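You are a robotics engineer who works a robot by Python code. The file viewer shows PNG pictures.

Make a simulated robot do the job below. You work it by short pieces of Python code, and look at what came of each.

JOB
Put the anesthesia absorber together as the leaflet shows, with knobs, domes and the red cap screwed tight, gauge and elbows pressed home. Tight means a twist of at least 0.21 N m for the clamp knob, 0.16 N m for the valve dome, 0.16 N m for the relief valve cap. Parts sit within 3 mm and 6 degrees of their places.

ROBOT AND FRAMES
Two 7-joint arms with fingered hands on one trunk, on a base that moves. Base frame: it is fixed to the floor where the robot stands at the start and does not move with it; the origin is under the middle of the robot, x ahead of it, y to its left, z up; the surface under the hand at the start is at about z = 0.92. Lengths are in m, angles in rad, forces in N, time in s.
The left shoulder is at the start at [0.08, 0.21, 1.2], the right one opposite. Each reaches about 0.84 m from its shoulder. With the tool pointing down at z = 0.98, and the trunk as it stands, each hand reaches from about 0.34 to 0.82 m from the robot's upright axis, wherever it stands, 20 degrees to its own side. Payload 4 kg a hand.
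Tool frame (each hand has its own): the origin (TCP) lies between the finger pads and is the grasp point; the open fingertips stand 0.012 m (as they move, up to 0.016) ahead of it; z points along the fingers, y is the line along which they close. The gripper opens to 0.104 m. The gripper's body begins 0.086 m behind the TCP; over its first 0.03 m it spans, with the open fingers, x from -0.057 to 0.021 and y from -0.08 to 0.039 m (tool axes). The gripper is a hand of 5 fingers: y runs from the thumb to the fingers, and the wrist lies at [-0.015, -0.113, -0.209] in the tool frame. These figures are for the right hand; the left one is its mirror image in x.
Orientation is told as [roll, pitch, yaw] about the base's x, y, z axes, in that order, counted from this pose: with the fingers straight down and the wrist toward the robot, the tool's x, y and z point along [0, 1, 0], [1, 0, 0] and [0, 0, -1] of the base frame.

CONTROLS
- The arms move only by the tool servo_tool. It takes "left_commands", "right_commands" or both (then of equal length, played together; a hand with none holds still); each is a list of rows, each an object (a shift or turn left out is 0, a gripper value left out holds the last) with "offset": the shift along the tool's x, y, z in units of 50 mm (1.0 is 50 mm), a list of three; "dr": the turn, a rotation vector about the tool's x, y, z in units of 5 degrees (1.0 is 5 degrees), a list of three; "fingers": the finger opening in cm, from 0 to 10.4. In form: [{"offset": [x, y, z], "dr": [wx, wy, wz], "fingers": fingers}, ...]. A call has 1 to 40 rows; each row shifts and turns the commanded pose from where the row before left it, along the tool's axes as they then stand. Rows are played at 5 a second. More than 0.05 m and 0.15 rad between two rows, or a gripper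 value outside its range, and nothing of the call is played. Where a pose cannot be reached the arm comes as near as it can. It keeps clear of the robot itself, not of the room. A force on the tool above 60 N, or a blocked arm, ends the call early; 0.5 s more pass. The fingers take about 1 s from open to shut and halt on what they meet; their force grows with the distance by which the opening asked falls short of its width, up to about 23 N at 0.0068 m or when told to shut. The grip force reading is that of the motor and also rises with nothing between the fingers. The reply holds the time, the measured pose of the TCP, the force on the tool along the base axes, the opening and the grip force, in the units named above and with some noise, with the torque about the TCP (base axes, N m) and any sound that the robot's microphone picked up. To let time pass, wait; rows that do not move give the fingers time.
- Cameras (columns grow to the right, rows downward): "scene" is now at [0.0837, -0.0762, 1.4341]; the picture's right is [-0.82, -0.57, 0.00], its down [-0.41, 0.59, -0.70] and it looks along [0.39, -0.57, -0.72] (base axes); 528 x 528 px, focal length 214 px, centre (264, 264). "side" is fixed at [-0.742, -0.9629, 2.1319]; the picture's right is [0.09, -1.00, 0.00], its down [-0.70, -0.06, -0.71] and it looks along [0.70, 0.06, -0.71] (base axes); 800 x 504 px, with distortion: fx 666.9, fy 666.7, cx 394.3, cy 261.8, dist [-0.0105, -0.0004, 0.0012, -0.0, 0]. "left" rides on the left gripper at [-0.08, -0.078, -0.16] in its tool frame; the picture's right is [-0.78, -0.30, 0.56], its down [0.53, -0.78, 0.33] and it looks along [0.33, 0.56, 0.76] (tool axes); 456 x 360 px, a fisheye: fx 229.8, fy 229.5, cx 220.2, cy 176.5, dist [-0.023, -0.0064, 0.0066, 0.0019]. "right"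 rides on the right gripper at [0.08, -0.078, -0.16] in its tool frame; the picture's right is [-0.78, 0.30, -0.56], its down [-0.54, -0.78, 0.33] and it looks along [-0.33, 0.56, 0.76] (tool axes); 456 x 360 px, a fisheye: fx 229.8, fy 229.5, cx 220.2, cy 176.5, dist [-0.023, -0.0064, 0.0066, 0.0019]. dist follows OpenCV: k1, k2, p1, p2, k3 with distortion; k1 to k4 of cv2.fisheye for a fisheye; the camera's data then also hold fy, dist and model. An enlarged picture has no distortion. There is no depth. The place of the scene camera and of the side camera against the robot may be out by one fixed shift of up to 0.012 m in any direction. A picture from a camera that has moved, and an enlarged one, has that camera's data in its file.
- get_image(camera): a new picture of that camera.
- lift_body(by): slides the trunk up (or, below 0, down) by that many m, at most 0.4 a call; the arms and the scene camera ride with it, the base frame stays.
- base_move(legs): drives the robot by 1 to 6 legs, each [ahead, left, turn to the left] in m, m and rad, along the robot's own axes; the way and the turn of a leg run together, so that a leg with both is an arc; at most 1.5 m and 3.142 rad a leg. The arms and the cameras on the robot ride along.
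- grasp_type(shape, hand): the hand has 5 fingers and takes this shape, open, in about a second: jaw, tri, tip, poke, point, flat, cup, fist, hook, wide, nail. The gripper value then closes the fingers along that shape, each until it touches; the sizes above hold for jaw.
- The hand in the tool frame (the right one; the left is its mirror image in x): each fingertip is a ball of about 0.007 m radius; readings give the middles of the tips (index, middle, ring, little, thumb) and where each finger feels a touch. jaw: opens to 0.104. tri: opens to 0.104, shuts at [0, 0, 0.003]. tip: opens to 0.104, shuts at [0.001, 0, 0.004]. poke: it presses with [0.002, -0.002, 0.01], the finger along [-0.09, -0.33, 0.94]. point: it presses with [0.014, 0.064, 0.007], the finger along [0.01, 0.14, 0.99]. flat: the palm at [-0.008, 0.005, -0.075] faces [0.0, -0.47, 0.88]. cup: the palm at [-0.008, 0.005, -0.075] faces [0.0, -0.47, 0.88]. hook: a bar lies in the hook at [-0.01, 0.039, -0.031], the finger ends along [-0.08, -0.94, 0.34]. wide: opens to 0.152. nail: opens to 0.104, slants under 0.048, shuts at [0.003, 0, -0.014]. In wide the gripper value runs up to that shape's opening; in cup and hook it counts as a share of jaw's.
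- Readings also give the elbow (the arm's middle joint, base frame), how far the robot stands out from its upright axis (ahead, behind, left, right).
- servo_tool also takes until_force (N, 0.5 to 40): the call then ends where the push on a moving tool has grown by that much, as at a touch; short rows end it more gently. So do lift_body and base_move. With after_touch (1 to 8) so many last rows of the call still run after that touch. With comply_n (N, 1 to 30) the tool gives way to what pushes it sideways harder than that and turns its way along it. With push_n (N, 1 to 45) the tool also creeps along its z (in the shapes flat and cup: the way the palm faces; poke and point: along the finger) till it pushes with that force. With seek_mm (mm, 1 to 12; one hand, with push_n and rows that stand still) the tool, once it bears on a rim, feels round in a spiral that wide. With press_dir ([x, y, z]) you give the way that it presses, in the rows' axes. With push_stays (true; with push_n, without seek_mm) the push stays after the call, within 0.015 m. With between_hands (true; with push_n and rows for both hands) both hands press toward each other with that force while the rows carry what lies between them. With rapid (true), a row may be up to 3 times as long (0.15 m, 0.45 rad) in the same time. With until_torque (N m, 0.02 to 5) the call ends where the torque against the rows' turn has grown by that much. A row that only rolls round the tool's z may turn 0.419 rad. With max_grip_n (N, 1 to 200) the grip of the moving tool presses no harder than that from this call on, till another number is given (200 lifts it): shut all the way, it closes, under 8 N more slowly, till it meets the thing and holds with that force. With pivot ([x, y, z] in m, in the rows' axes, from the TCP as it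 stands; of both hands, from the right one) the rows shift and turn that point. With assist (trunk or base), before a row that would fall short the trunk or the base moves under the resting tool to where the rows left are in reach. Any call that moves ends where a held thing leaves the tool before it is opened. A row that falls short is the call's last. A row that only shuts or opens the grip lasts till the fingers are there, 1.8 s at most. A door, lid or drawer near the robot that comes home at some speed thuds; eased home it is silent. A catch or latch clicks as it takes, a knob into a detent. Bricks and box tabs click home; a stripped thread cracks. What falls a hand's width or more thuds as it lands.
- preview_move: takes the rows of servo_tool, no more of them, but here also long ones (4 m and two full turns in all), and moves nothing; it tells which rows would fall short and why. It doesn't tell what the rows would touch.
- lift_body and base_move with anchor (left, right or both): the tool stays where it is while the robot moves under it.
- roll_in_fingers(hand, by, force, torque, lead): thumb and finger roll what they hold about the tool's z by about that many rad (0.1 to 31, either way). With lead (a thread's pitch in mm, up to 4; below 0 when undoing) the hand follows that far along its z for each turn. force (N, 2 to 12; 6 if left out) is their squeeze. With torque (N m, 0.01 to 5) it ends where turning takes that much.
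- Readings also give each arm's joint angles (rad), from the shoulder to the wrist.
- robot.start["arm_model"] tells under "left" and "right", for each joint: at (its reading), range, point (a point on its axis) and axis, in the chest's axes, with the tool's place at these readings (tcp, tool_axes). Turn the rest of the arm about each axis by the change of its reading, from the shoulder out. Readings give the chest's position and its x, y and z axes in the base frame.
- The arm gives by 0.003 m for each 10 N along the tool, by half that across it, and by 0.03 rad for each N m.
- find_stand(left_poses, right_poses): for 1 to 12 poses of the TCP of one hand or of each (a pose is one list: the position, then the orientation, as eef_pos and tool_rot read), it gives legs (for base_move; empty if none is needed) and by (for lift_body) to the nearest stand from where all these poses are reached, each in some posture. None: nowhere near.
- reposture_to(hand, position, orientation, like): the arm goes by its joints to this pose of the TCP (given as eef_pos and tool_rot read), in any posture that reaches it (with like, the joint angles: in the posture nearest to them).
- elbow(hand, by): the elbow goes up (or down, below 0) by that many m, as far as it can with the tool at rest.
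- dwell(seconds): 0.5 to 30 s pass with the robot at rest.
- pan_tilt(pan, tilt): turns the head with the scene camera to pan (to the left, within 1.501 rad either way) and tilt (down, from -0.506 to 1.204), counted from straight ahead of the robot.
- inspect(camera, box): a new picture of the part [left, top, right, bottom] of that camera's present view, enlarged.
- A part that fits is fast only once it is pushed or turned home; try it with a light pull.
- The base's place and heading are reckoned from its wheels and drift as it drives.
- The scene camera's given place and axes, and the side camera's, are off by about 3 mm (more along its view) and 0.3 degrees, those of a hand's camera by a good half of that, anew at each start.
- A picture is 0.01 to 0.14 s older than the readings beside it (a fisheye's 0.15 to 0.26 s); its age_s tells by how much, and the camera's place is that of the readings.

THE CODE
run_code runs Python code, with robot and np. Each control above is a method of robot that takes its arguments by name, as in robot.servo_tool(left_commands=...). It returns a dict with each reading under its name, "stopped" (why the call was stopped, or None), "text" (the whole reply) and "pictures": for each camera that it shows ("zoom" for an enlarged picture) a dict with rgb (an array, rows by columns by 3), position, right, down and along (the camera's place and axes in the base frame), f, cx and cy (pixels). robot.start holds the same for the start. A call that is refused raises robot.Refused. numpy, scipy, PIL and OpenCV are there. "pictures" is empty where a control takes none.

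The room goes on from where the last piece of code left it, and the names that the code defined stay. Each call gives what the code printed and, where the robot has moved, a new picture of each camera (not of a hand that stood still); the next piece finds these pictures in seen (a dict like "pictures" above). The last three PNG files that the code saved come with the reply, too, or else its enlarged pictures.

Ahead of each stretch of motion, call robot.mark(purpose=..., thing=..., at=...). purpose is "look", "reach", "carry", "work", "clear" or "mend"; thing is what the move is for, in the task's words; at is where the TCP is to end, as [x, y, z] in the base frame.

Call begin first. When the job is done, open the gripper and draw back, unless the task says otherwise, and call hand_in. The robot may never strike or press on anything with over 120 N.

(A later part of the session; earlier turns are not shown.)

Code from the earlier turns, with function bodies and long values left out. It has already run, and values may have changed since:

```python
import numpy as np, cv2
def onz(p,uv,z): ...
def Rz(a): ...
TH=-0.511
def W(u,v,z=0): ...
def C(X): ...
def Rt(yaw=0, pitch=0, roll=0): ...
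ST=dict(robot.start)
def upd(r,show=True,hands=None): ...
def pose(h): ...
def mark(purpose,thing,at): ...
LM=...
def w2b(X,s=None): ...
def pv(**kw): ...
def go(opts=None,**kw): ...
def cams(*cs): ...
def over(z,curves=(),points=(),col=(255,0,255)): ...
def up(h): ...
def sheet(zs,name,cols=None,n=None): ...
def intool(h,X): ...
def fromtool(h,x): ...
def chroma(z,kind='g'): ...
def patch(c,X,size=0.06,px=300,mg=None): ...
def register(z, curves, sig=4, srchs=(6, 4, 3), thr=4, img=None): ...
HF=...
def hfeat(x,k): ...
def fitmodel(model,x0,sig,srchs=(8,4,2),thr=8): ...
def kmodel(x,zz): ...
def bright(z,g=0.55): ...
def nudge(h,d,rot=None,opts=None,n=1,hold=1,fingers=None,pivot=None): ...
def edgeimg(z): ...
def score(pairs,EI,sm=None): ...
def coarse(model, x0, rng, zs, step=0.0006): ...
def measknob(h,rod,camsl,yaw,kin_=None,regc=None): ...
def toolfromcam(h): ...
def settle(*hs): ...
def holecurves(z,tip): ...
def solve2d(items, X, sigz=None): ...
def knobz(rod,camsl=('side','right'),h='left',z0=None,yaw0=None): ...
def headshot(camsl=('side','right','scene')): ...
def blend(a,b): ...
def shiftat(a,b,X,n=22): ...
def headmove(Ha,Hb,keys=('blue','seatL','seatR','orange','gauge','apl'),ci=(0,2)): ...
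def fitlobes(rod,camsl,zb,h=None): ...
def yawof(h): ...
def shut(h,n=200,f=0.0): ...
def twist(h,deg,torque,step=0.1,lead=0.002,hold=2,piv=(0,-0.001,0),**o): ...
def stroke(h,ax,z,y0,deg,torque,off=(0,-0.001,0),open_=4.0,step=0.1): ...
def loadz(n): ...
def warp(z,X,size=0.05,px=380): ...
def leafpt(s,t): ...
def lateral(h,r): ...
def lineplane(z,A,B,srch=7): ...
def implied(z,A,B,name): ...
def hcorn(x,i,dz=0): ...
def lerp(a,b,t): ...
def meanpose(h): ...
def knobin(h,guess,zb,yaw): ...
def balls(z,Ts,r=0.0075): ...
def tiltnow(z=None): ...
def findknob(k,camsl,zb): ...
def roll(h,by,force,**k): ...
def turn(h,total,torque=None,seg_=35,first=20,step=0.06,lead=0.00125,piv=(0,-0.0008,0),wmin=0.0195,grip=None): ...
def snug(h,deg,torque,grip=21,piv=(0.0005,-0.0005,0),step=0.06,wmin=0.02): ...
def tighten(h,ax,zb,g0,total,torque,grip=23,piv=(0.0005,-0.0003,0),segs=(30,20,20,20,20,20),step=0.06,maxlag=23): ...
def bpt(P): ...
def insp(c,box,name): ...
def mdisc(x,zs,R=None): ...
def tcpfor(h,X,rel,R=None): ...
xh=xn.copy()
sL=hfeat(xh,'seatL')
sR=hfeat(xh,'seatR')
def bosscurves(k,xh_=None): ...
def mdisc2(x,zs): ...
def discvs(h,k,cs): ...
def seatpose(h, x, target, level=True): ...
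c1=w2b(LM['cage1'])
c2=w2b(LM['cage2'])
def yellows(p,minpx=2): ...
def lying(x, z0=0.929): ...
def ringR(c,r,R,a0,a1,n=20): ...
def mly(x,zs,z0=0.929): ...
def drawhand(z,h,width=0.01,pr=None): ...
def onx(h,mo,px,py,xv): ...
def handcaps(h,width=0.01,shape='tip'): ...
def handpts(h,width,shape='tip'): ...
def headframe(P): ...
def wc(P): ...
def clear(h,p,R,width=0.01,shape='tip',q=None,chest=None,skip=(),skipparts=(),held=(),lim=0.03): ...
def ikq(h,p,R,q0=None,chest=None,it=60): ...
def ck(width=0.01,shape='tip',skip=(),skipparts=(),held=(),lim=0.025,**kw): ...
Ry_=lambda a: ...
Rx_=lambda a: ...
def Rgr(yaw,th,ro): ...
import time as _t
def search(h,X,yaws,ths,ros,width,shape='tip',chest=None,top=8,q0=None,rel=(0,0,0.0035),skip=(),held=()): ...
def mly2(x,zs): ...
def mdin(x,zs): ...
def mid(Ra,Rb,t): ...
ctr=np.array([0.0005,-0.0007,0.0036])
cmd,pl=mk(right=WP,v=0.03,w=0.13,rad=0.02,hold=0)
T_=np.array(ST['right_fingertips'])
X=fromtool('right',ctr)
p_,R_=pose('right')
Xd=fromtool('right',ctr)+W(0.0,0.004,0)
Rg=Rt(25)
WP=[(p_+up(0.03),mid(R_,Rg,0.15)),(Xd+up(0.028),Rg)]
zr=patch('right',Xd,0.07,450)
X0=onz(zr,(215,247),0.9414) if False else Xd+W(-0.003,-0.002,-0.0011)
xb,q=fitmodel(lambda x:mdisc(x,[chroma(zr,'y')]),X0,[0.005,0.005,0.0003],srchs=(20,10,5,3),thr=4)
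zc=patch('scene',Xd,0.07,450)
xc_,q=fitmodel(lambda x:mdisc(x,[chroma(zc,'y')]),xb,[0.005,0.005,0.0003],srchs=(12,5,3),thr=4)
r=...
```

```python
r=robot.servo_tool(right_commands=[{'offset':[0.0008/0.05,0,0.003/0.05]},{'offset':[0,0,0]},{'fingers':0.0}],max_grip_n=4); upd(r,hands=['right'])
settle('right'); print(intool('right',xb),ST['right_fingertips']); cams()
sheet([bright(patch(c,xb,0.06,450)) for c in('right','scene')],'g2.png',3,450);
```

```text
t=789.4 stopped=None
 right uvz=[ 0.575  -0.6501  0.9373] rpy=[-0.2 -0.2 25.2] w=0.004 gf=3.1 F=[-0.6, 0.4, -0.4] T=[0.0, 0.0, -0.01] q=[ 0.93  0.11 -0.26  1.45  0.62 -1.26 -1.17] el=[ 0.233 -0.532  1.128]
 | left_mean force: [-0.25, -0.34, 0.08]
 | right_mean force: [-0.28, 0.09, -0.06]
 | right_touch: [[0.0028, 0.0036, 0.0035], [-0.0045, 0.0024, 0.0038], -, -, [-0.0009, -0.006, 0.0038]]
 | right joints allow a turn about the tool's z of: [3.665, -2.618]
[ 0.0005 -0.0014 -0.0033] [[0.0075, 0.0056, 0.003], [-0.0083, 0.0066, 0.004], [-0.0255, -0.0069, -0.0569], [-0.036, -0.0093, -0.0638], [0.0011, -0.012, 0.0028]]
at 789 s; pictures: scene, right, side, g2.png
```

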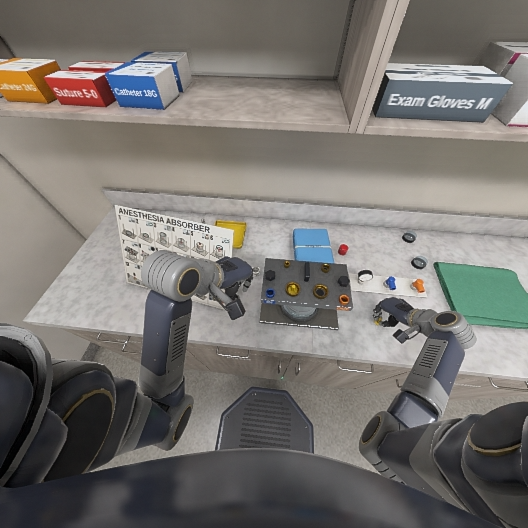

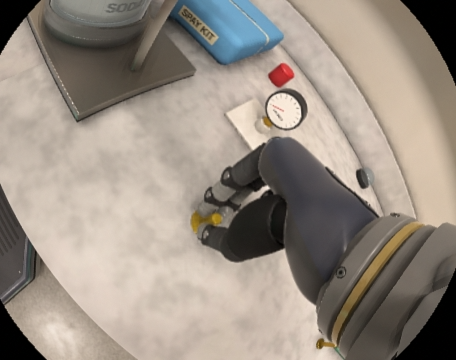

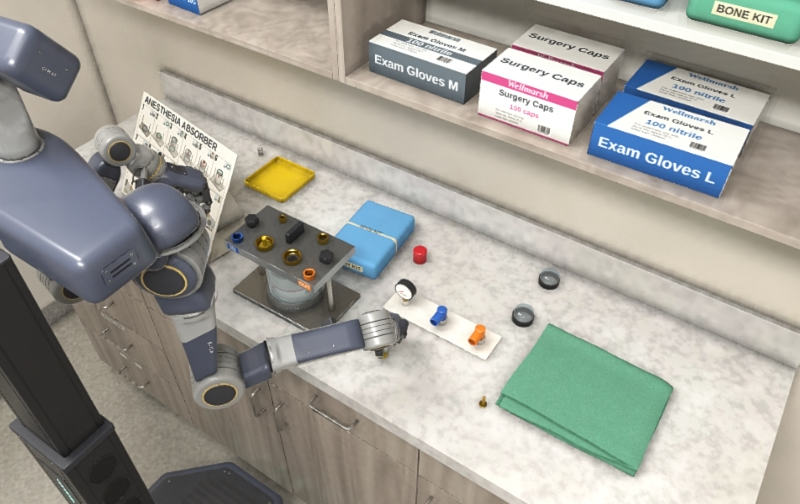

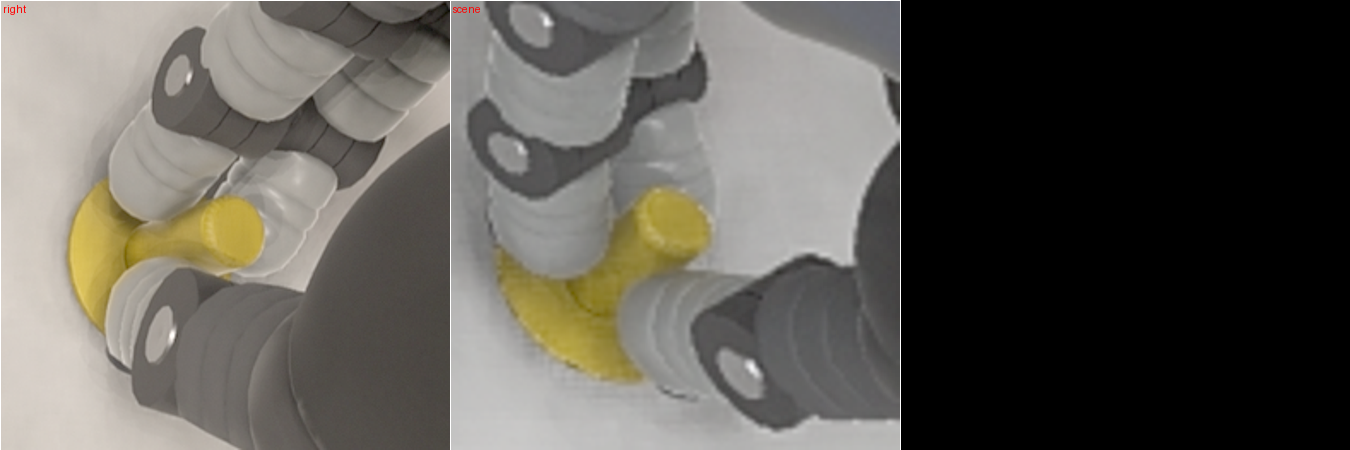

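```python
p_,R_=pose('right'); rel=np.array([0.0,-0.0012,0.0189])
Rs_=Rt(15); hov=sR+up(0.005)-Rs_@rel
WP=[(p_+up(0.08),R_),(W(0.575,-0.56,1.155),Rt(20)),(hov+up(0.028),Rs_),(hov,Rs_)]
ck(right=WP,width=0.009,shape='tri',held=[(rel-[0,0,0.0135],0.0135),(rel+[0.012,0,0],0.002),(rel+[-0.012,0,0],0.002)],skip=('counter',),v=0.02,w=0.06,rad=0.03)
mark('carry','yellow valve disc',hov)
r=go(right=WP,v=0.035,rad=0.03,hold=2)
settle('right'); cams()
def discvs(h,k,cs,rel):
    X=fromtool(h,rel); zs=[register(patch(c,X,0.08,400),bosscurves(k),sig=8,srchs=(12,6,3)) for c in cs]
    x,q=fitmodel(lambda x:mdisc2(x,zs),np.r_[X,0,0],[0.003,0.003,0.003,0.1,0.1],srchs=(10,6,3,2))
    print('disc-seat uvz mm',(C(x[:3]-hfeat(xh,k))*1000).round(1),'tilt',np.degrees(x[3:]).round(1),q,'in tool',intool(h,x[:3]))
    sheet([over(over(bright(z),bosscurves(k)(z),col=(0,255,255)),[P for _,P in mdisc2(x,[z])]) for z in zs],'g2.png',2,400)
    return x
HF['seatL']=HF['seatL'][:3]+(0.0206,0.0175); HF['seatR']=HF['seatR'][:3]+(0.0206,0.0175)
xd=discvs('right','seatR',('left','right','scene','side'),rel)
```

```text
right 23 rows ikerr 0.0000 q [ 0.39  0.16 -0.65  2.13  0.06 -1.62  0.09] q6min -1.78 [(('b_seatR', 'held'), (0.003, 23.0)), (('b_seatR', 'tips'), (0.0129, 23.0)), (('head', 'held'), (0.0145, 23.0)), (('can', 'held'), (0.0145, 23.0)), (('fin', 'index'), (0.0211, 23.0)), (('fin', 'tips'), (0.0221, 23.0)), (('b_seatR', 'index'), (0.0229, 23.0)), (('head', 'tips'), (0.0244, 23.0)), (('can', 'tips'), (0.0244, 23.0))]
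t=792.8 stopped=None
 right uvz=[ 0.5647 -0.4113  1.1231] rpy=[-0.1  0.3 15.4] w=0.0011 gf=2.9 F=[-0.1, 0.4, 0.4] T=[0.0, 0.01, 0.01] q=[ 0.39  0.15 -0.67  2.12  0.05 -1.6   0.09] el=[ 0.254 -0.546  1.131]
 | left_mean force: [-0.26, 0.07, -0.33]
 | right_mean force: [-0.05, -0.35, -0.3]
 | right_touch: [[0.0044, 0.003, 0.0039], [-0.0056, 0.0021, 0.0041], -, -, [-0.0011, -0.0056, 0.0031]]
 | right joints allow a turn about the tool's z of: [0.873, -3.84]
   right err uvz mm [-0.2  3.8 -0.8] deg [-0.13  0.26  0.41]
  shift left [-6.8  2.3] (82, 0.18)
  shift right [10.9 -7.9] (73, 0.28)
  shift scene [ 2.3 -6. ] (63, 0.21)
  shift side [ 2.4 -6.3] (78, 0.28)
disc-seat uvz mm [-1.1  2.6  4.1] tilt [4.6 2.6] (374, 0.36) in tool [ 0.0007 -0.0024  0.0196]
at 793 s; pictures: scene, right, side, g2.png
```

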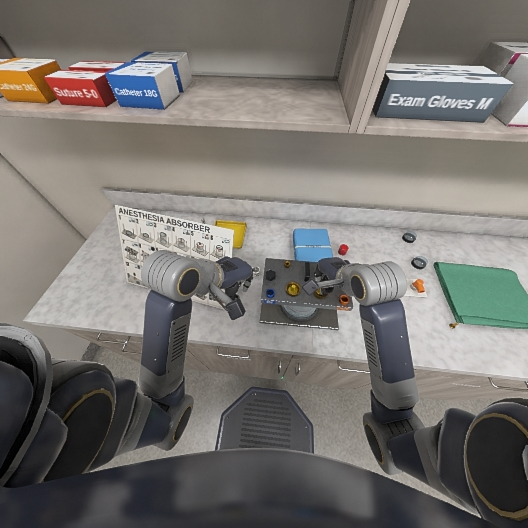

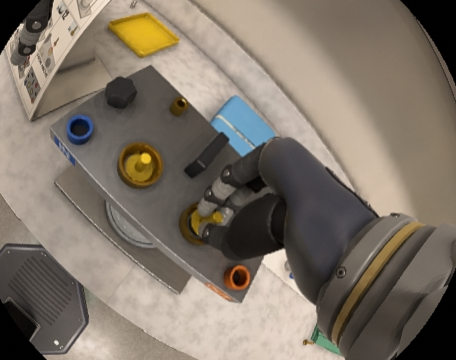

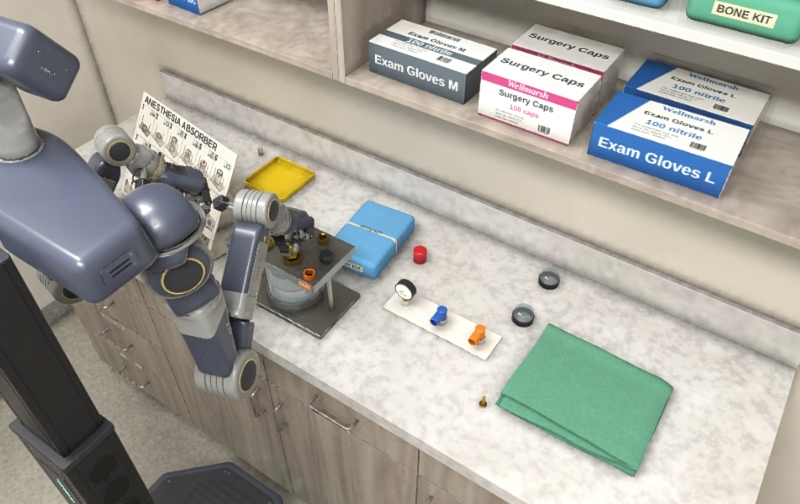

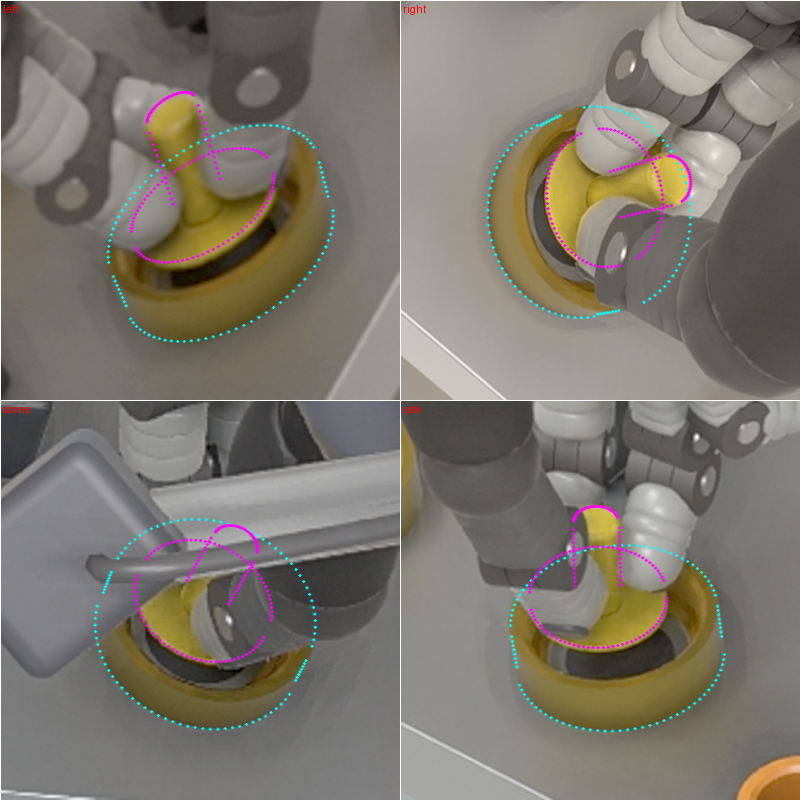

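```python
p1,R1=seatpose('right',xd,sR+up(0.001),level=False); p2=p1-up(0.001+0.0092)
mark('carry','yellow valve disc',p2)
r=go({'until_force':3.0},right=[(p1,R1),(p2,R1)],v=0.003,w=0.05,rad=0.002,hold=2)
settle('right'); cams()
X=fromtool('right',[0,0,0.012])
ms=sheet([bright(patch(c,X,0.07,400)) for c in('left','right','scene','side')],'g2.png',2,400)
```

```text
t=794.7 stopped=None
 right uvz=[ 0.565  -0.4159  1.11  ] rpy=[-0.1  0.3 15.4] w=0.0012 gf=2.6 F=[-0.6, 0.5, 0.7] T=[-0.01, 0.01, 0.01] q=[ 0.41  0.1  -0.66  2.11  0.04 -1.55  0.05] el=[ 0.236 -0.537  1.131]
 | left_mean force: [0.18, -0.03, -0.11]
 | right_mean force: [0.01, 0.41, 0.04]
 | right_touch: [[0.0043, 0.0019, 0.0026], [-0.0046, 0.0011, 0.0033], -, -, [0.0002, -0.0052, 0.003]]
 | right joints allow a turn about the tool's z of: [1.047, -3.84]
   right err uvz mm [-1.3 -0.5 -0.4] deg [0. 0. 0.]
at 795 s; pictures: scene, right, side, g2.png
```

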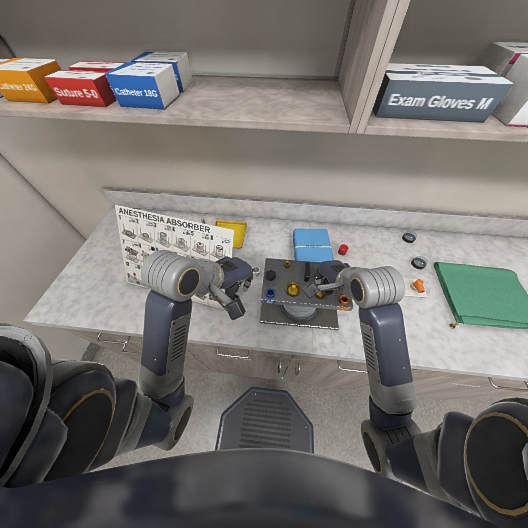

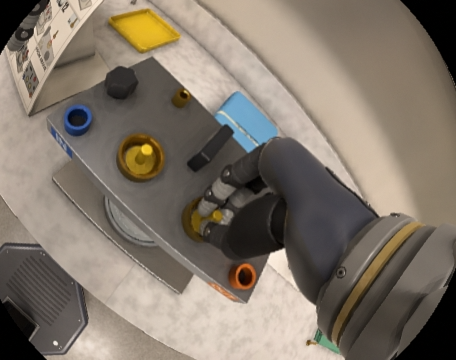

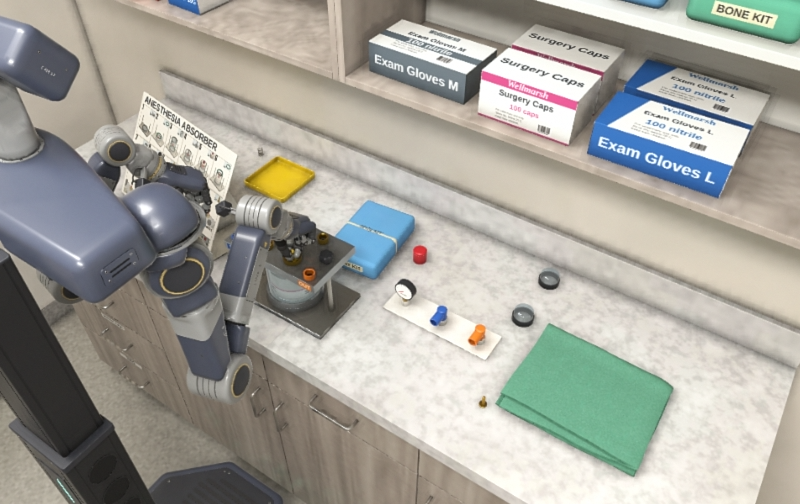

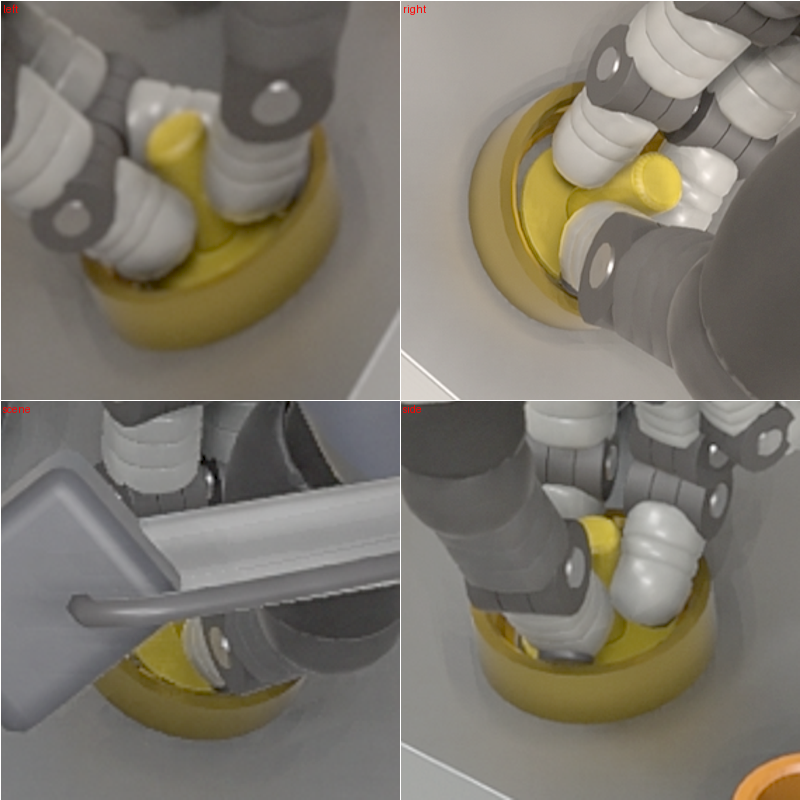

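```python
mark('clear','yellow valve disc',pose('right')[0]+up(0.05))
r=robot.servo_tool(right_commands=[{'fingers':1.1},{'offset':[0,0,-0.002/0.05]},{'offset':[0,0,-0.006/0.05]},{'offset':[0,0,-0.014/0.05]},{'offset':[0,0,-0.016/0.05]},{'offset':[0,0,-0.01/0.05]},{'offset':[0,0,0]}]); upd(r,hands=['right'])
settle('right'); cams()
ms=sheet([bright(patch(c,sR,0.06,400)) for c in('left','right','scene','side')]+[bright(patch(c,c1-up(0.01),0.07,400)) for c in('scene','right')]+[bright(patch('side',c2-up(0.01),0.07,400)),bright(patch('left',c2-up(0.01),0.07,400))],'g2.png',4,400)
```

```text
t=796.9 stopped=None
 right uvz=[ 0.5654 -0.4162  1.1568] rpy=[-0.1  0.2 15.4] w=0.0096 gf=0.2 F=[-0.2, 0.8, 0.4] T=[0.0, -0.04, 0.02] q=[ 0.36  0.28 -0.65  2.17  0.11 -1.74  0.15] el=[ 0.29  -0.554  1.136]
 | right joints allow a turn about the tool's z of: [0.698, -3.84]
at 797 s; pictures: scene, right, side, g2.png
```

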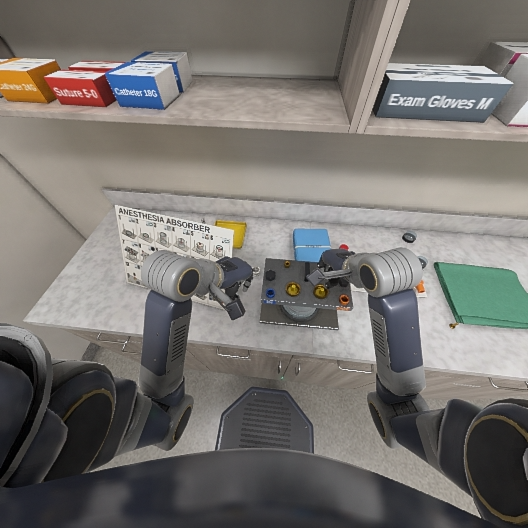

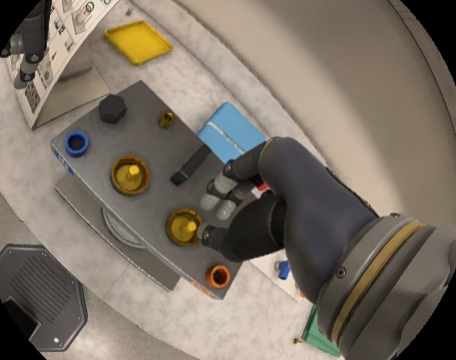

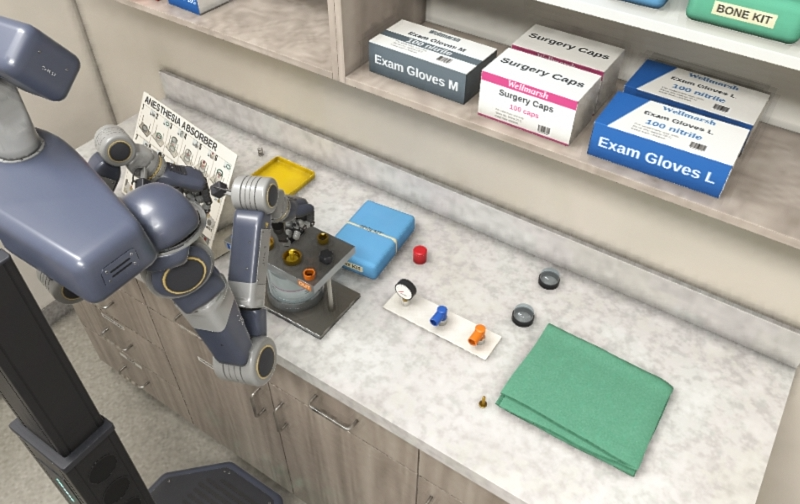

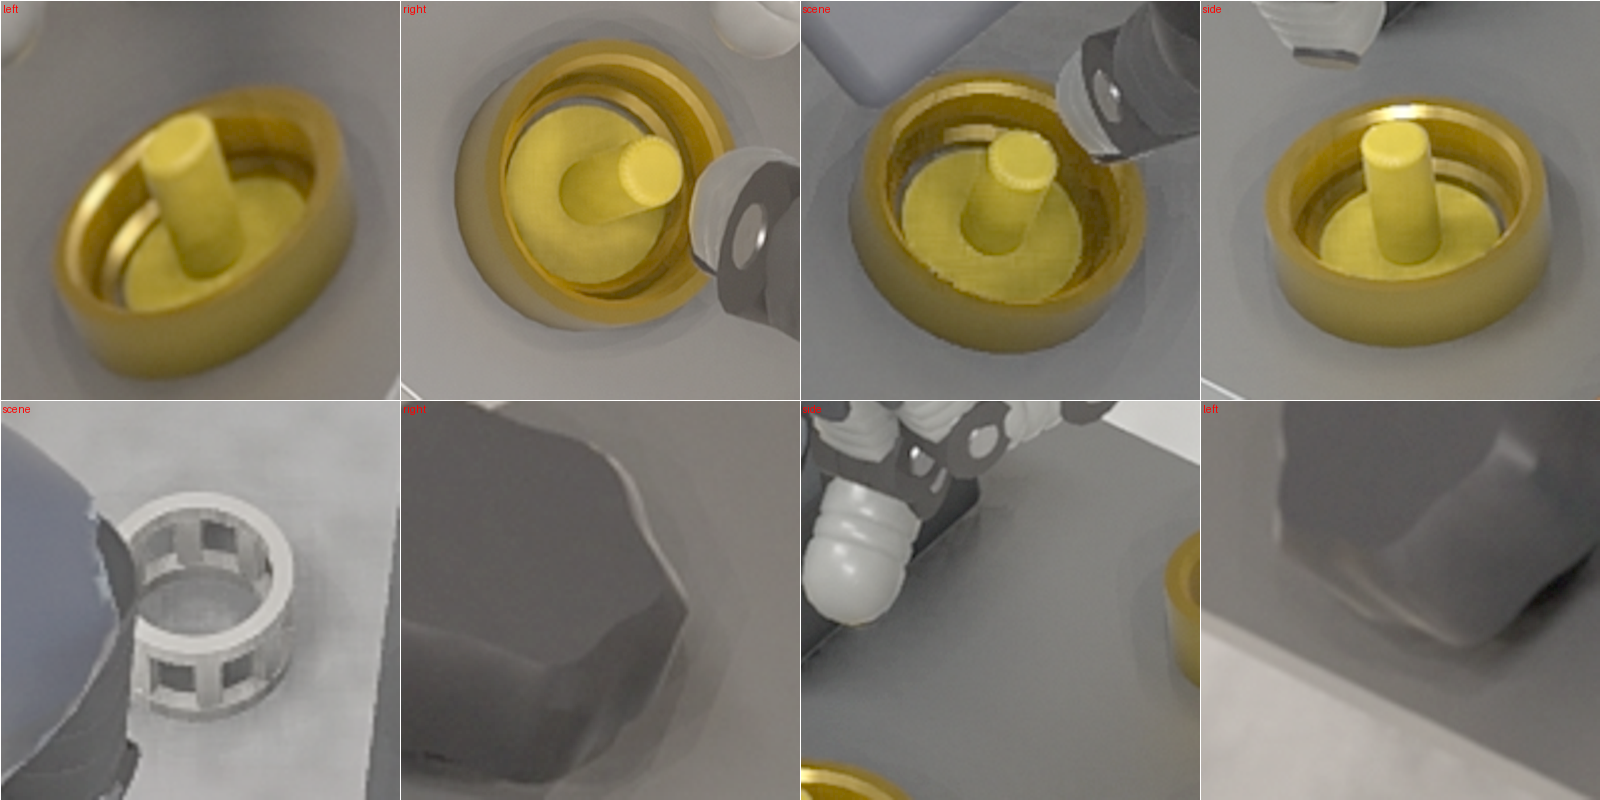

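```python
b=np.array(ST['robot x, y, heading']); ch=np.array(ST['chest position']); print(b,ch); coff=Rz(b[2]).T@(ch-np.r_[b[:2],0]); print(coff)
def chestat(u,v,hd,z):
    a=TH+np.radians(hd); return W(u,v,0)+Rz(a)@np.r_[coff[:2],z],Rz(a)
# geometry only: best hand orientations at each cage
for nm,c_ in(('cage1',c1),('cage2',c2)):
  for h in('right','left'):
    res=[]
    for yaw in range(-180,180,10):
        for th in(-20,-10,0,10,20):
            R=Rt(yaw)@Ry_(th); p=c_-up(0.004)-R@np.array([0,0,0.0035])
            c=clear(h,p,R,0.05,'tri',None,skipparts=(),lim=0.08,skip=('counter',)); m=sorted(c.items(),key=lambda t:t[1])
            res.append((m[0][1],yaw,th,m[0][0]))
    print(nm,h)
    for yaw in range(-120,141,10):
        print('   ',yaw,[ (a[2],round(a[0]*1000)) for a in res if a[1]==yaw], max([a for a in res if a[1]==yaw])[3]) if max(a[0] for a in res if a[1]==yaw)>0.004 else None
```

```text
[-0.0345 -0.3417 -0.468 ] [-0.0282 -0.3442  1.4291]
[0.0068 0.0006 1.4291]
cage1 right
    -120 [(-20, 22), (-10, 21), (0, 8), (10, -16), (20, -37)] ('plate', 'tips')
    -110 [(-20, 23), (-10, 21), (0, -10), (10, -36), (20, -36)] ('plate', 'tips')
    -100 [(-20, 27), (-10, 4), (0, -27), (10, -39), (20, -43)] ('plate', 'tips')
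    -90 [(-20, 21), (-10, -13), (0, -44), (10, -40), (20, -35)] ('leaflet', 'wrist')
    20 [(-20, 6), (-10, -5), (0, -28), (10, -31), (20, -39)] ('leaflet', 'camera')
    30 [(-20, 5), (-10, -16), (0, -30), (10, -30), (20, -22)] ('knobL', 'wrist')
    50 [(-20, -22), (-10, -29), (0, -22), (10, -6), (20, 13)] ('head', 'cuff')
    60 [(-20, -31), (-10, -26), (0, -13), (10, 2), (20, 14)] ('head', 'camera')
    70 [(-20, -36), (-10, -23), (0, -16), (10, 6), (20, 14)] ('head', 'camera')
    80 [(-20, -32), (-10, -28), (0, -15), (10, 8), (20, 16)] ('head', 'camera')
    90 [(-20, -29), (-10, -23), (0, -4), (10, 8), (20, 18)] ('strut', 'index')
    100 [(-20, -27), (-10, -21), (0, -12), (10, 9), (20, 17)] ('strut', 'index')
    110 [(-20, -41), (-10, -28), (0, -8), (10, 17), (20, 16)] ('head', 'camera')
    120 [(-20, -42), (-10, -21), (0, 1), (10, 15), (20, 14)] ('strut', 'index')
    130 [(-20, -27), (-10, -12), (0, 16), (10, 16), (20, 14)] ('head', 'camera')
    140 [(-20, -6), (-10, 12), (0, 21), (10, 17), (20, 13)] ('strut', 'index')
cage1 left
    -120 [(-20, 22), (-10, 17), (0, -3), (10, -18), (20, -28)] ('plate', 'tips')
    -110 [(-20, 23), (-10, 2), (0, -19), (10, -24), (20, -39)] ('plate', 'tips')
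    -100 [(-20, 14), (-10, -11), (0, -26), (10, -31), (20, -37)] ('leaflet', 'camera')
    20 [(-20, -16), (-10, 6), (0, -8), (10, -25), (20, -31)] ('strut', 'palm')
    60 [(-20, -23), (-10, -31), (0, -30), (10, -14), (20, 7)] ('head', 'cuff')
    70 [(-20, -40), (-10, -33), (0, -24), (10, -2), (20, 20)] ('head', 'cuff')
    80 [(-20, -41), (-10, -38), (0, -16), (10, 8), (20, 22)] ('strut', 'index')
    90 [(-20, -41), (-10, -30), (0, -6), (10, 13), (20, 18)] ('strut', 'index')
    100 [(-20, -41), (-10, -20), (0, 2), (10, 16), (20, 17)] ('strut', 'index')
    110 [(-20, -32), (-10, -8), (0, 8), (10, 17), (20, 16)] ('strut', 'index')
    120 [(-20, -16), (-10, 3), (0, 15), (10, 15), (20, 14)] ('strut', 'index')
    130 [(-20, -2), (-10, 14), (0, 16), (10, 15), (20, 14)] ('strut', 'index')
    140 [(-20, 12), (-10, 22), (0, 18), (10, 14), (20, 11)] ('head', 'palm')
cage2 right
    -120 [(-20, 2), (-10, 6), (0, 10), (10, 13), (20, 3)] ('spay', 'index')
    -110 [(-20, 2), (-10, 6), (0, 7), (10, 4), (20, -18)] ('spay', 'index')
    -100 [(-20, 4), (-10, 6), (0, 7), (10, -14), (20, -37)] ('spay', 'index')
    -90 [(-20, 6), (-10, 8), (0, -3), (10, -25), (20, -24)] ('spay', 'index')
    -80 [(-20, 9), (-10, 8), (0, -13), (10, -12), (20, -16)] ('spay', 'index')
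    -70 [(-20, 10), (-10, -3), (0, -9), (10, -10), (20, -26)] ('spay', 'index')
    -60 [(-20, 7), (-10, -10), (0, -8), (10, -20), (20, -37)] ('leaflet', 'wrist')
    40 [(-20, -31), (-10, -19), (0, -4), (10, 5), (20, 8)] ('spay', 'curl')
    50 [(-20, -30), (-10, -21), (0, -4), (10, -2), (20, 13)] ('spay', 'thumb')
    60 [(-20, -28), (-10, -21), (0, -16), (10, -1), (20, 10)] ('spay', 'thumb')
    70 [(-20, -27), (-10, -21), (0, -16), (10, 8), (20, 7)] ('head', 'camera')
    80 [(-20, -43), (-10, -21), (0, -4), (10, 8), (20, 7)] ('spay', 'thumb')
    90 [(-20, -43), (-10, -21), (0, -4), (10, 8), (20, 7)] ('spay', 'thumb')
    100 [(-20, -43), (-10, -21), (0, -1), (10, 9), (20, 9)] ('spay', 'thumb')
    110 [(-20, -38), (-10, -21), (0, 10), (10, 11), (20, 12)] ('spay', 'thumb')
    120 [(-20, -24), (-10, -1), (0, 12), (10, 14), (20, 16)] ('spay', 'thumb')
    130 [(-20, 1), (-10, 14), (0, 16), (10, 18), (20, 20)] ('spay', 'thumb')
    140 [(-20, 12), (-10, 18), (0, 21), (10, 24), (20, 26)] ('spay', 'thumb')
cage2 left
    -120 [(-20, -3), (-10, 3), (0, 12), (10, 13), (20, 6)] ('spay', 'index')
    -110 [(-20, 3), (-10, 6), (0, 8), (10, 7), (20, -6)] ('spay', 'index')
    -100 [(-20, 5), (-10, 6), (0, 8), (10, 8), (20, -17)] ('leaflet', 'camera')
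    -90 [(-20, 7), (-10, 8), (0, 8), (10, -7), (20, -26)] ('spay', 'index')
    -80 [(-20, 9), (-10, 8), (0, 6), (10, -14), (20, -15)] ('spay', 'index')
    -70 [(-20, 10), (-10, 9), (0, -6), (10, -11), (20, -19)] ('spay', 'index')
    -60 [(-20, 12), (-10, 3), (0, -8), (10, -21), (20, -28)] ('spay', 'index')
    -50 [(-20, 12), (-10, -10), (0, -10), (10, -21), (20, -30)] ('leaflet', 'wrist')
    40 [(-20, -41), (-10, -31), (0, -19), (10, -4), (20, 12)] ('head', 'cuff')
    50 [(-20, -41), (-10, -31), (0, -14), (10, 6), (20, 13)] ('spay', 'thumb')
    60 [(-20, -41), (-10, -29), (0, -6), (10, 14), (20, 10)] ('spay', 'thumb')
    70 [(-20, -41), (-10, -22), (0, 4), (10, 10), (20, 7)] ('spay', 'thumb')
    80 [(-20, -40), (-10, -12), (0, 9), (10, 8), (20, 7)] ('spay', 'thumb')
    90 [(-20, -32), (-10, -1), (0, 8), (10, 8), (20, 7)] ('spay', 'thumb')
    100 [(-20, -15), (-10, 7), (0, 8), (10, 9), (20, 9)] ('spay', 'thumb')
    110 [(-20, -2), (-10, 8), (0, 10), (10, 11), (20, 12)] ('spay', 'thumb')
    120 [(-20, 8), (-10, 10), (0, 12), (10, 14), (20, 16)] ('spay', 'thumb')
    130 [(-20, 10), (-10, 14), (0, 16), (10, 18), (20, 20)] ('spay', 'thumb')
    140 [(-20, 12), (-10, 18), (0, 21), (10, 24), (20, 26)] ('spay', 'thumb')
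at 797 s; pictures: none, as the robot has not moved
```

```python
q0=np.array([0.4,0.7,-0.5,0.8,0.9,-1.2,-0.9])
d1=w2b(W(0.835,-0.877,0.93)); d2=w2b(W(0.975,-0.88,0.93)); pop=w2b(W(0.573,-0.912,0.945)); red=w2b(LM['red'])
def best(h,X,chs,yaws,ths,width,shape,skip=('counter',),q0_=q0,skipparts=()):
    res=[]
    for yaw in yaws:
        for th in ths:
            R=Rt(yaw)@Ry_(th); p=X-R@np.array([0,0,0.0035]); q,e=ikq(h,p,R,q0_,chs,it=60)
            if e>0.001: continue
            c=clear(h,p,R,width,shape,q,chs,lim=0.06,skip=skip,skipparts=skipparts); m=sorted(c.items(),key=lambda t:t[1]) or [(None,0.06)]
            arm=min([v for k,v in c.items() if k[1] in('fore','upper','wrist')] or [0.06])
            if q[3]<0.3: continue
            res.append((round(min(m[0][1],arm-0.012),4),yaw,th,round(arm,3),q.round(2).tolist(),m[0][0]))
    return max(res) if res else None
t0=_t.time()
for (u,v,hd) in[(0.14,-0.31,45),(0.14,-0.40,45),(0.14,-0.50,45),(0.14,-0.35,65),(0.14,-0.45,65),(0.14,-0.55,65)]:
  for z in(1.36,1.43):
    chs=chestat(u,v,hd,z); print((u,v,hd,z))
    print('   c1',best('right',c1-up(0.004),chs,range(60,141,20),(10,18),0.046,'tri'))
    print('   c2',best('right',c2-up(0.004),chs,range(50,141,20),(10,18),0.046,'tri'))
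print(_t.time()-t0)
```

```text
(0.14, -0.31, 45, 1.36)
   c1 (0.0147, 140, 18, 0.029, [0.53, 1.05, -0.62, 0.31, 1.03, -1.84, -1.89], ('strut', 'index'))
   c2 (-0.0058, 130, 10, 0.006, [0.8, 0.95, -0.58, 0.55, 1.0, -1.83, -1.9], ('fin', 'fore'))
(0.14, -0.31, 45, 1.43)
   c1 (0.0166, 120, 10, 0.029, [0.69, 0.79, -0.54, 0.56, 1.01, -1.58, -1.73], ('strut', 'index'))
   c2 (0.0125, 110, 10, 0.034, [0.84, 0.82, -0.49, 0.5, 0.98, -1.58, -1.77], ('spay', 'thumb'))
(0.14, -0.4, 45, 1.36)
   c1 (-0.0139, 120, 10, -0.002, [0.51, 0.92, -0.52, 0.59, 1.06, -1.6, -1.51], ('fin', 'fore'))
   c2 (0.0186, 130, 10, 0.031, [0.57, 1.05, -0.55, 0.33, 1.06, -1.7, -1.85], ('spay', 'thumb'))
(0.14, -0.4, 45, 1.43)
   c1 (0.0184, 100, 18, 0.034, [0.48, 0.9, -0.44, 0.33, 1.09, -1.36, -1.4], ('strut', 'index'))
   c2 (0.0125, 110, 10, 0.052, [0.62, 0.91, -0.48, 0.34, 1.05, -1.44, -1.69], ('spay', 'thumb'))
(0.14, -0.5, 45, 1.36)
   c1 (-0.0052, 100, 10, 0.007, [0.34, 0.94, -0.47, 0.53, 1.04, -1.29, -1.15], ('knobR', 'upper'))
   c2 (0.0125, 110, 10, 0.027, [0.43, 1.05, -0.47, 0.33, 1.09, -1.44, -1.48], ('spay', 'thumb'))
(0.14, -0.5, 45, 1.43)
   c1 (0.0138, 80, 18, 0.027, [0.31, 0.88, -0.38, 0.36, 1.07, -1.05, -1.02], ('head', 'camera'))
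   c2 (0.0091, 90, 10, 0.039, [0.47, 0.85, -0.42, 0.44, 1.03, -1.17, -1.27], ('spay', 'thumb'))
(0.14, -0.35, 65, 1.36)
   c1 (-0.0177, 140, 18, -0.006, [1.01, 0.9, -0.56, 0.6, 0.93, -1.95, -1.84], ('fin', 'upper'))
   c2 (-0.0129, 130, 18, -0.001, [1.16, 0.95, -0.51, 0.49, 0.87, -1.94, -1.9], ('fin', 'upper'))
(0.14, -0.35, 65, 1.43)
   c1 (0.0175, 140, 10, 0.043, [1.03, 0.81, -0.55, 0.54, 0.9, -1.75, -2.02], ('strut', 'index'))
   c2 (0.0198, 130, 10, 0.042, [1.17, 0.87, -0.48, 0.43, 0.85, -1.73, -2.08], ('spay', 'thumb'))
(0.14, -0.45, 65, 1.36)
   c1 (-0.0094, 140, 10, 0.003, [0.82, 0.95, -0.53, 0.53, 1.0, -1.77, -1.8], ('fin', 'upper'))
   c2 (-0.0123, 130, 10, -0.0, [1.01, 0.92, -0.48, 0.58, 0.95, -1.8, -1.79], ('knobR', 'upper'))
(0.14, -0.45, 65, 1.43)
   c1 (0.0164, 120, 10, 0.028, [0.87, 0.81, -0.45, 0.52, 0.98, -1.51, -1.65], ('strut', 'index'))
   c2 (0.0125, 110, 10, 0.036, [1.05, 0.78, -0.4, 0.57, 0.92, -1.54, -1.65], ('spay', 'thumb'))
(0.14, -0.55, 65, 1.36)
   c1 (0.005, 120, 10, 0.017, [0.65, 1.02, -0.44, 0.39, 1.04, -1.48, -1.49], ('strut', 'index'))
   c2 (-0.0194, 110, 10, -0.007, [0.86, 0.9, -0.41, 0.61, 0.98, -1.54, -1.41], ('knobR', 'upper'))
(0.14, -0.55, 65, 1.43)
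   c1 (0.0091, 100, 10, 0.029, [0.69, 0.83, -0.39, 0.48, 0.99, -1.21, -1.29], ('head', 'camera'))
   c2 (0.009, 90, 18, 0.041, [0.84, 0.86, -0.33, 0.38, 1.0, -1.29, -1.28], ('spay', 'thumb'))
5.239032030105591
at 797 s; pictures: none, as the robot has not moved
```

```python
def yawrange(h,X,chs,th=0,q0_=None,ro=0,yaws=range(-60,181,10),width=0.046,shape='tri'):
    ok=[];q=np.array([0.6,0.2,-0.5,2.0,0.3,-1.6,0.0]) if q0_ is None else q0_
    for yaw in yaws:
        R=Rt(yaw)@Rx_(ro)@Ry_(th); p=X-R@np.array([0,0,0.0035])
        for qq in(q,np.array([0.6,0.3,-0.5,1.8,0.3,-1.6,-0.5]),np.array([1.3,0.4,-0.2,1.2,0.6,-1.2,-1.0])):
            q1,e=ikq(h,p,R,qq,chs,it=50)
            if e<0.001: break
        if e<0.001:
            q=q1; ok.append((yaw,round(q[5],2)))
    return ok
for st in[(0.14,-0.33,40,1.44),(0.14,-0.36,48,1.44),(0.14,-0.42,55,1.44),(0.12,-0.33,55,1.44),(0.14,-0.27,35,1.44)]:
    chs=chestat(*st); print(st)
    print('   c1',best('right',c1-up(0.004),chs,range(80,141,10),(10,15),0.046,'tri'))
    print('   c2',best('right',c2-up(0.004),chs,range(80,141,10),(10,15),0.046,'tri'))
    for nm,X,th in(('sL',sL+up(0.045),12),('sR',sR+up(0.045),12),('sR0',sR+up(0.01),0),('d1',d1,0),('d2',d2,0),('pop',pop,0)):
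        o=yawrange('right',X,chs,th); print('   ',nm,[a[0] for a in o][:1],[a[0] for a in o][-1:],len(o),'best q6',max(o,key=lambda t:t[1]) if o else None)
```

```text
(0.14, -0.33, 40, 1.44)
   c1 (0.0166, 120, 10, 0.05, [0.46, 0.91, -0.53, 0.31, 1.07, -1.47, -1.79], ('strut', 'index'))
   c2 (0.0125, 110, 10, 0.052, [0.63, 0.91, -0.5, 0.3, 1.04, -1.47, -1.79], ('spay', 'thumb'))
    sL [-60] [180] 25 best q6 (-10, np.float64(-1.48))
    sR [-60] [180] 25 best q6 (-20, np.float64(-1.46))
    sR0 [-60] [180] 25 best q6 (-10, np.float64(-1.37))
    d1 [] [] 0 best q6 None
    d2 [] [] 0 best q6 None
    pop [-60] [10] 8 best q6 (-60, np.float64(-0.85))
(0.14, -0.36, 48, 1.44)
   c1 (0.0185, 110, 15, 0.037, [0.63, 0.84, -0.48, 0.42, 1.04, -1.47, -1.58], ('strut', 'index'))
   c2 (0.0125, 110, 10, 0.044, [0.8, 0.83, -0.48, 0.44, 0.99, -1.51, -1.74], ('spay', 'thumb'))
    sL [-60] [180] 25 best q6 (-10, np.float64(-1.45))
    sR [-60] [180] 22 best q6 (0, np.float64(-1.53))
    sR0 [-60] [180] 25 best q6 (0, np.float64(-1.32))
    d1 [] [] 0 best q6 None
    d2 [] [] 0 best q6 None
    pop [-60] [0] 7 best q6 (-60, np.float64(-0.86))
(0.14, -0.42, 55, 1.44)
   c1 (0.0185, 110, 15, 0.04, [0.66, 0.86, -0.45, 0.37, 1.04, -1.42, -1.55], ('strut', 'index'))
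   c2 (0.0125, 110, 10, 0.048, [0.85, 0.83, -0.45, 0.45, 0.99, -1.47, -1.69], ('spay', 'thumb'))
    sL [-60] [180] 25 best q6 (0, np.float64(-1.48))
    sR [-60] [180] 22 best q6 (-30, np.float64(-1.5))
    sR0 [-60] [180] 25 best q6 (0, np.float64(-1.3))
    d1 [-60] [-30] 4 best q6 (-30, np.float64(-0.46))
    d2 [] [] 0 best q6 None
    pop [-60] [0] 7 best q6 (-60, np.float64(-0.89))
(0.12, -0.33, 55, 1.44)
   c1 (0.0185, 110, 15, 0.039, [0.87, 0.82, -0.45, 0.44, 0.98, -1.54, -1.66], ('strut', 'index'))
   c2 (0.0125, 110, 10, 0.043, [1.01, 0.87, -0.44, 0.37, 0.94, -1.56, -1.86], ('spay', 'thumb'))
    sL [-60] [180] 25 best q6 (-20, np.float64(-1.47))
    sR [-60] [180] 23 best q6 (-30, np.float64(-1.47))
    sR0 [-60] [180] 25 best q6 (-10, np.float64(-1.37))
    d1 [] [] 0 best q6 None
    d2 [] [] 0 best q6 None
    pop [-60] [-40] 3 best q6 (-60, np.float64(-0.73))
(0.14, -0.27, 35, 1.44)
   c1 (0.0185, 110, 15, 0.048, [0.48, 0.9, -0.52, 0.3, 1.07, -1.49, -1.69], ('strut', 'index'))
   c2 (0.0103, 100, 10, 0.036, [0.69, 0.84, -0.49, 0.44, 1.02, -1.47, -1.7], ('spay', 'thumb'))
    sL [-60] [180] 25 best q6 (-20, np.float64(-1.48))
    sR [-60] [180] 18 best q6 (-30, np.float64(-1.5))
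    sR0 [-60] [180] 18 best q6 (-10, np.float64(-1.4))
    d1 [] [] 0 best q6 None
    d2 [] [] 0 best q6 None
    pop [-60] [-10] 6 best q6 (-60, np.float64(-0.77))
at 797 s; pictures: none, as the robot has not moved
```

```python
for st in[(0.137,-0.315,44,1.43),(0.137,-0.315,50,1.43),(0.137,-0.315,56,1.43),(0.137,-0.315,50,1.46),(0.137,-0.36,52,1.44)]:
    chs=chestat(*st); print(st)
    for nm,c_ in(('c1',c1),('c2',c2)):
        for yaw,th in((110,12),(120,10),(130,8)):
            print('   ',nm,best('right',c_-up(0.004),chs,[yaw],[th],0.046,'tri'))
    for h in('left','right'):
        q,e=ikq(h,*pose(h),None,chs,it=100); print('   ',h,q.round(2),round(e,4))
```

```text
(0.137, -0.315, 44, 1.43)
    c1 (0.0103, 110, 12, 0.022, [0.68, 0.77, -0.51, 0.59, 1.01, -1.52, -1.58], ('strut', 'index'))
    c1 (0.0166, 120, 10, 0.033, [0.64, 0.83, -0.54, 0.5, 1.02, -1.56, -1.74], ('strut', 'index'))
    c1 (0.0171, 130, 8, 0.044, [0.6, 0.88, -0.57, 0.42, 1.03, -1.59, -1.91], ('strut', 'index'))
    c2 (0.0128, 110, 12, 0.043, [0.77, 0.89, -0.49, 0.36, 1.0, -1.56, -1.78], ('spay', 'thumb'))
    c2 None
    c2 None
    left [-0.45  0.61 -0.53  1.7   0.47 -1.58 -0.14] 0.0
    right [ 1.14 -0.12  0.04  2.52  0.41 -1.86 -0.45] 0.0
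(0.137, -0.315, 50, 1.43)
    c1 (0.0048, 110, 12, 0.017, [0.84, 0.71, -0.49, 0.69, 0.96, -1.57, -1.59], ('fin', 'fore'))
    c1 (0.0138, 120, 10, 0.026, [0.81, 0.76, -0.52, 0.62, 0.97, -1.61, -1.74], ('strut', 'index'))
    c1 (0.0171, 130, 8, 0.035, [0.78, 0.81, -0.56, 0.55, 0.98, -1.64, -1.89], ('strut', 'index'))
    c2 (0.0128, 110, 12, 0.033, [0.94, 0.84, -0.47, 0.47, 0.95, -1.61, -1.78], ('spay', 'thumb'))
    c2 (0.0157, 120, 10, 0.042, [0.9, 0.88, -0.51, 0.4, 0.96, -1.64, -1.94], ('spay', 'thumb'))
    c2 (0.0194, 130, 8, 0.051, [0.86, 0.93, -0.56, 0.33, 0.96, -1.66, -2.1], ('spay', 'thumb'))
    left [-0.52  0.68 -0.56  1.62  0.52 -1.54 -0.15] 0.0
    right [ 1.24 -0.11  0.21  2.51  0.51 -1.9  -0.54] 0.0
(0.137, -0.315, 56, 1.43)
    c1 (0.0022, 110, 12, 0.014, [1.0, 0.66, -0.45, 0.76, 0.91, -1.62, -1.61], ('fin', 'fore'))
    c1 (0.0104, 120, 10, 0.022, [0.97, 0.71, -0.5, 0.7, 0.92, -1.66, -1.75], ('strut', 'index'))
    c1 (0.0171, 130, 8, 0.031, [0.95, 0.75, -0.54, 0.65, 0.93, -1.69, -1.9], ('strut', 'index'))
    c2 (0.0128, 110, 12, 0.027, [1.1, 0.8, -0.44, 0.53, 0.9, -1.66, -1.8], ('spay', 'thumb'))
    c2 (0.0157, 120, 10, 0.035, [1.07, 0.84, -0.48, 0.47, 0.9, -1.68, -1.95], ('spay', 'thumb'))
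    c2 (0.0194, 130, 8, 0.042, [1.03, 0.88, -0.53, 0.42, 0.91, -1.71, -2.11], ('spay', 'thumb'))
    left [-0.59  0.74 -0.58  1.53  0.57 -1.5  -0.18] 0.0
    right [ 1.31 -0.07  0.39  2.48  0.6  -1.96 -0.63] 0.0
(0.137, -0.315, 50, 1.46)
    c1 (0.0185, 110, 12, 0.037, [0.81, 0.73, -0.48, 0.54, 0.98, -1.49, -1.67], ('strut', 'index'))
    c1 (0.0166, 120, 10, 0.049, [0.77, 0.79, -0.52, 0.46, 0.99, -1.52, -1.82], ('strut', 'index'))
    c1 (0.0171, 130, 8, 0.06, [0.73, 0.84, -0.55, 0.38, 1.0, -1.55, -1.98], ('strut', 'index'))
    c2 None
    c2 None
    c2 None
    left [-0.5   0.61 -0.58  1.59  0.5  -1.46 -0.19] 0.0
    right [ 1.15 -0.26  0.27  2.46  0.51 -1.7  -0.59] 0.0
(0.137, -0.36, 52, 1.44)
    c1 (0.0125, 110, 12, 0.025, [0.77, 0.75, -0.47, 0.59, 0.99, -1.49, -1.57], ('strut', 'index'))
    c1 (0.0166, 120, 10, 0.036, [0.73, 0.81, -0.51, 0.5, 1.0, -1.52, -1.73], ('strut', 'index'))
    c1 (0.0171, 130, 8, 0.046, [0.69, 0.86, -0.54, 0.42, 1.01, -1.56, -1.89], ('strut', 'index'))
    c2 (0.0128, 110, 12, 0.045, [0.88, 0.85, -0.46, 0.4, 0.98, -1.54, -1.76], ('spay', 'thumb'))
    c2 None
    c2 None
    left [-0.46  0.67 -0.52  1.58  0.58 -1.53 -0.29] 0.0
    right [ 1.12 -0.25  0.1   2.55  0.36 -1.73 -0.41] 0.0
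at 797 s; pictures: none, as the robot has not moved
```

```python
WP=[(W(0.675,-0.31,1.158),Rt(60))]
ck(right=WP,width=0.046,shape='tri',lim=0.04); pv(right=WP)
chs=chestat(0.137,-0.315,50,1.43)
q,e=ikq('right',*WP[0]); q,e=ikq('right',*WP[0],q,chs,it=100); print(q.round(2),e,sorted(clear('right',*WP[0],0.046,'tri',q,chs,lim=0.06).items(),key=lambda t:t[1])[:5])
q,e=ikq('left',*pose('left'),None,chs,it=100); print(q.round(2),e,sorted(clear('left',*pose('left'),0.02,'tip',q,chs,lim=0.08).items(),key=lambda t:t[1])[:5])
print({k:v for k,v in ST.items() if 'stands' in k or 'out' in k})
```

```text
right 9 rows ikerr 0.0000 q [ 0.18  0.77 -0.59  1.47  0.76 -1.51 -0.41] q6min -1.76 [(('fin', 'tips'), (0.0309, 2.0))]
9 rows: every row is in reach
right fingertips at the last pose, as now bent (base frame): [[0.441, -0.588, 1.154], [0.45, -0.604, 1.154], [0.442, -0.627, 1.214], [0.446, -0.637, 1.22], [0.424, -0.609, 1.155]]
[ 1.2   0.37 -0.25  2.    0.72 -1.94 -0.71] 2.6362802423362246e-08 [(('fin', 'tips'), 0.0443), (('head', 'upper'), 0.0489), (('b_gauge', 'tips'), 0.0502), (('fin', 'thumb'), 0.0536), (('can', 'upper'), 0.0553)]
[-0.52  0.68 -0.56  1.62  0.52 -1.54 -0.15] 1.9382032423262466e-07 [(('head', 'tips'), 0.0693), (('b_blue', 'tips'), 0.0705), (('b_blue', 'index'), 0.0731), (('head', 'index'), 0.0754)]
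{'stands out': [0.475, 0.27, 0.276, 0.303], "left joints allow a turn about the tool's z of": [3.84, -0.873], "right joints allow a turn about the tool's z of": [0.698, -3.84]}
at 797 s; pictures: scene, side
```

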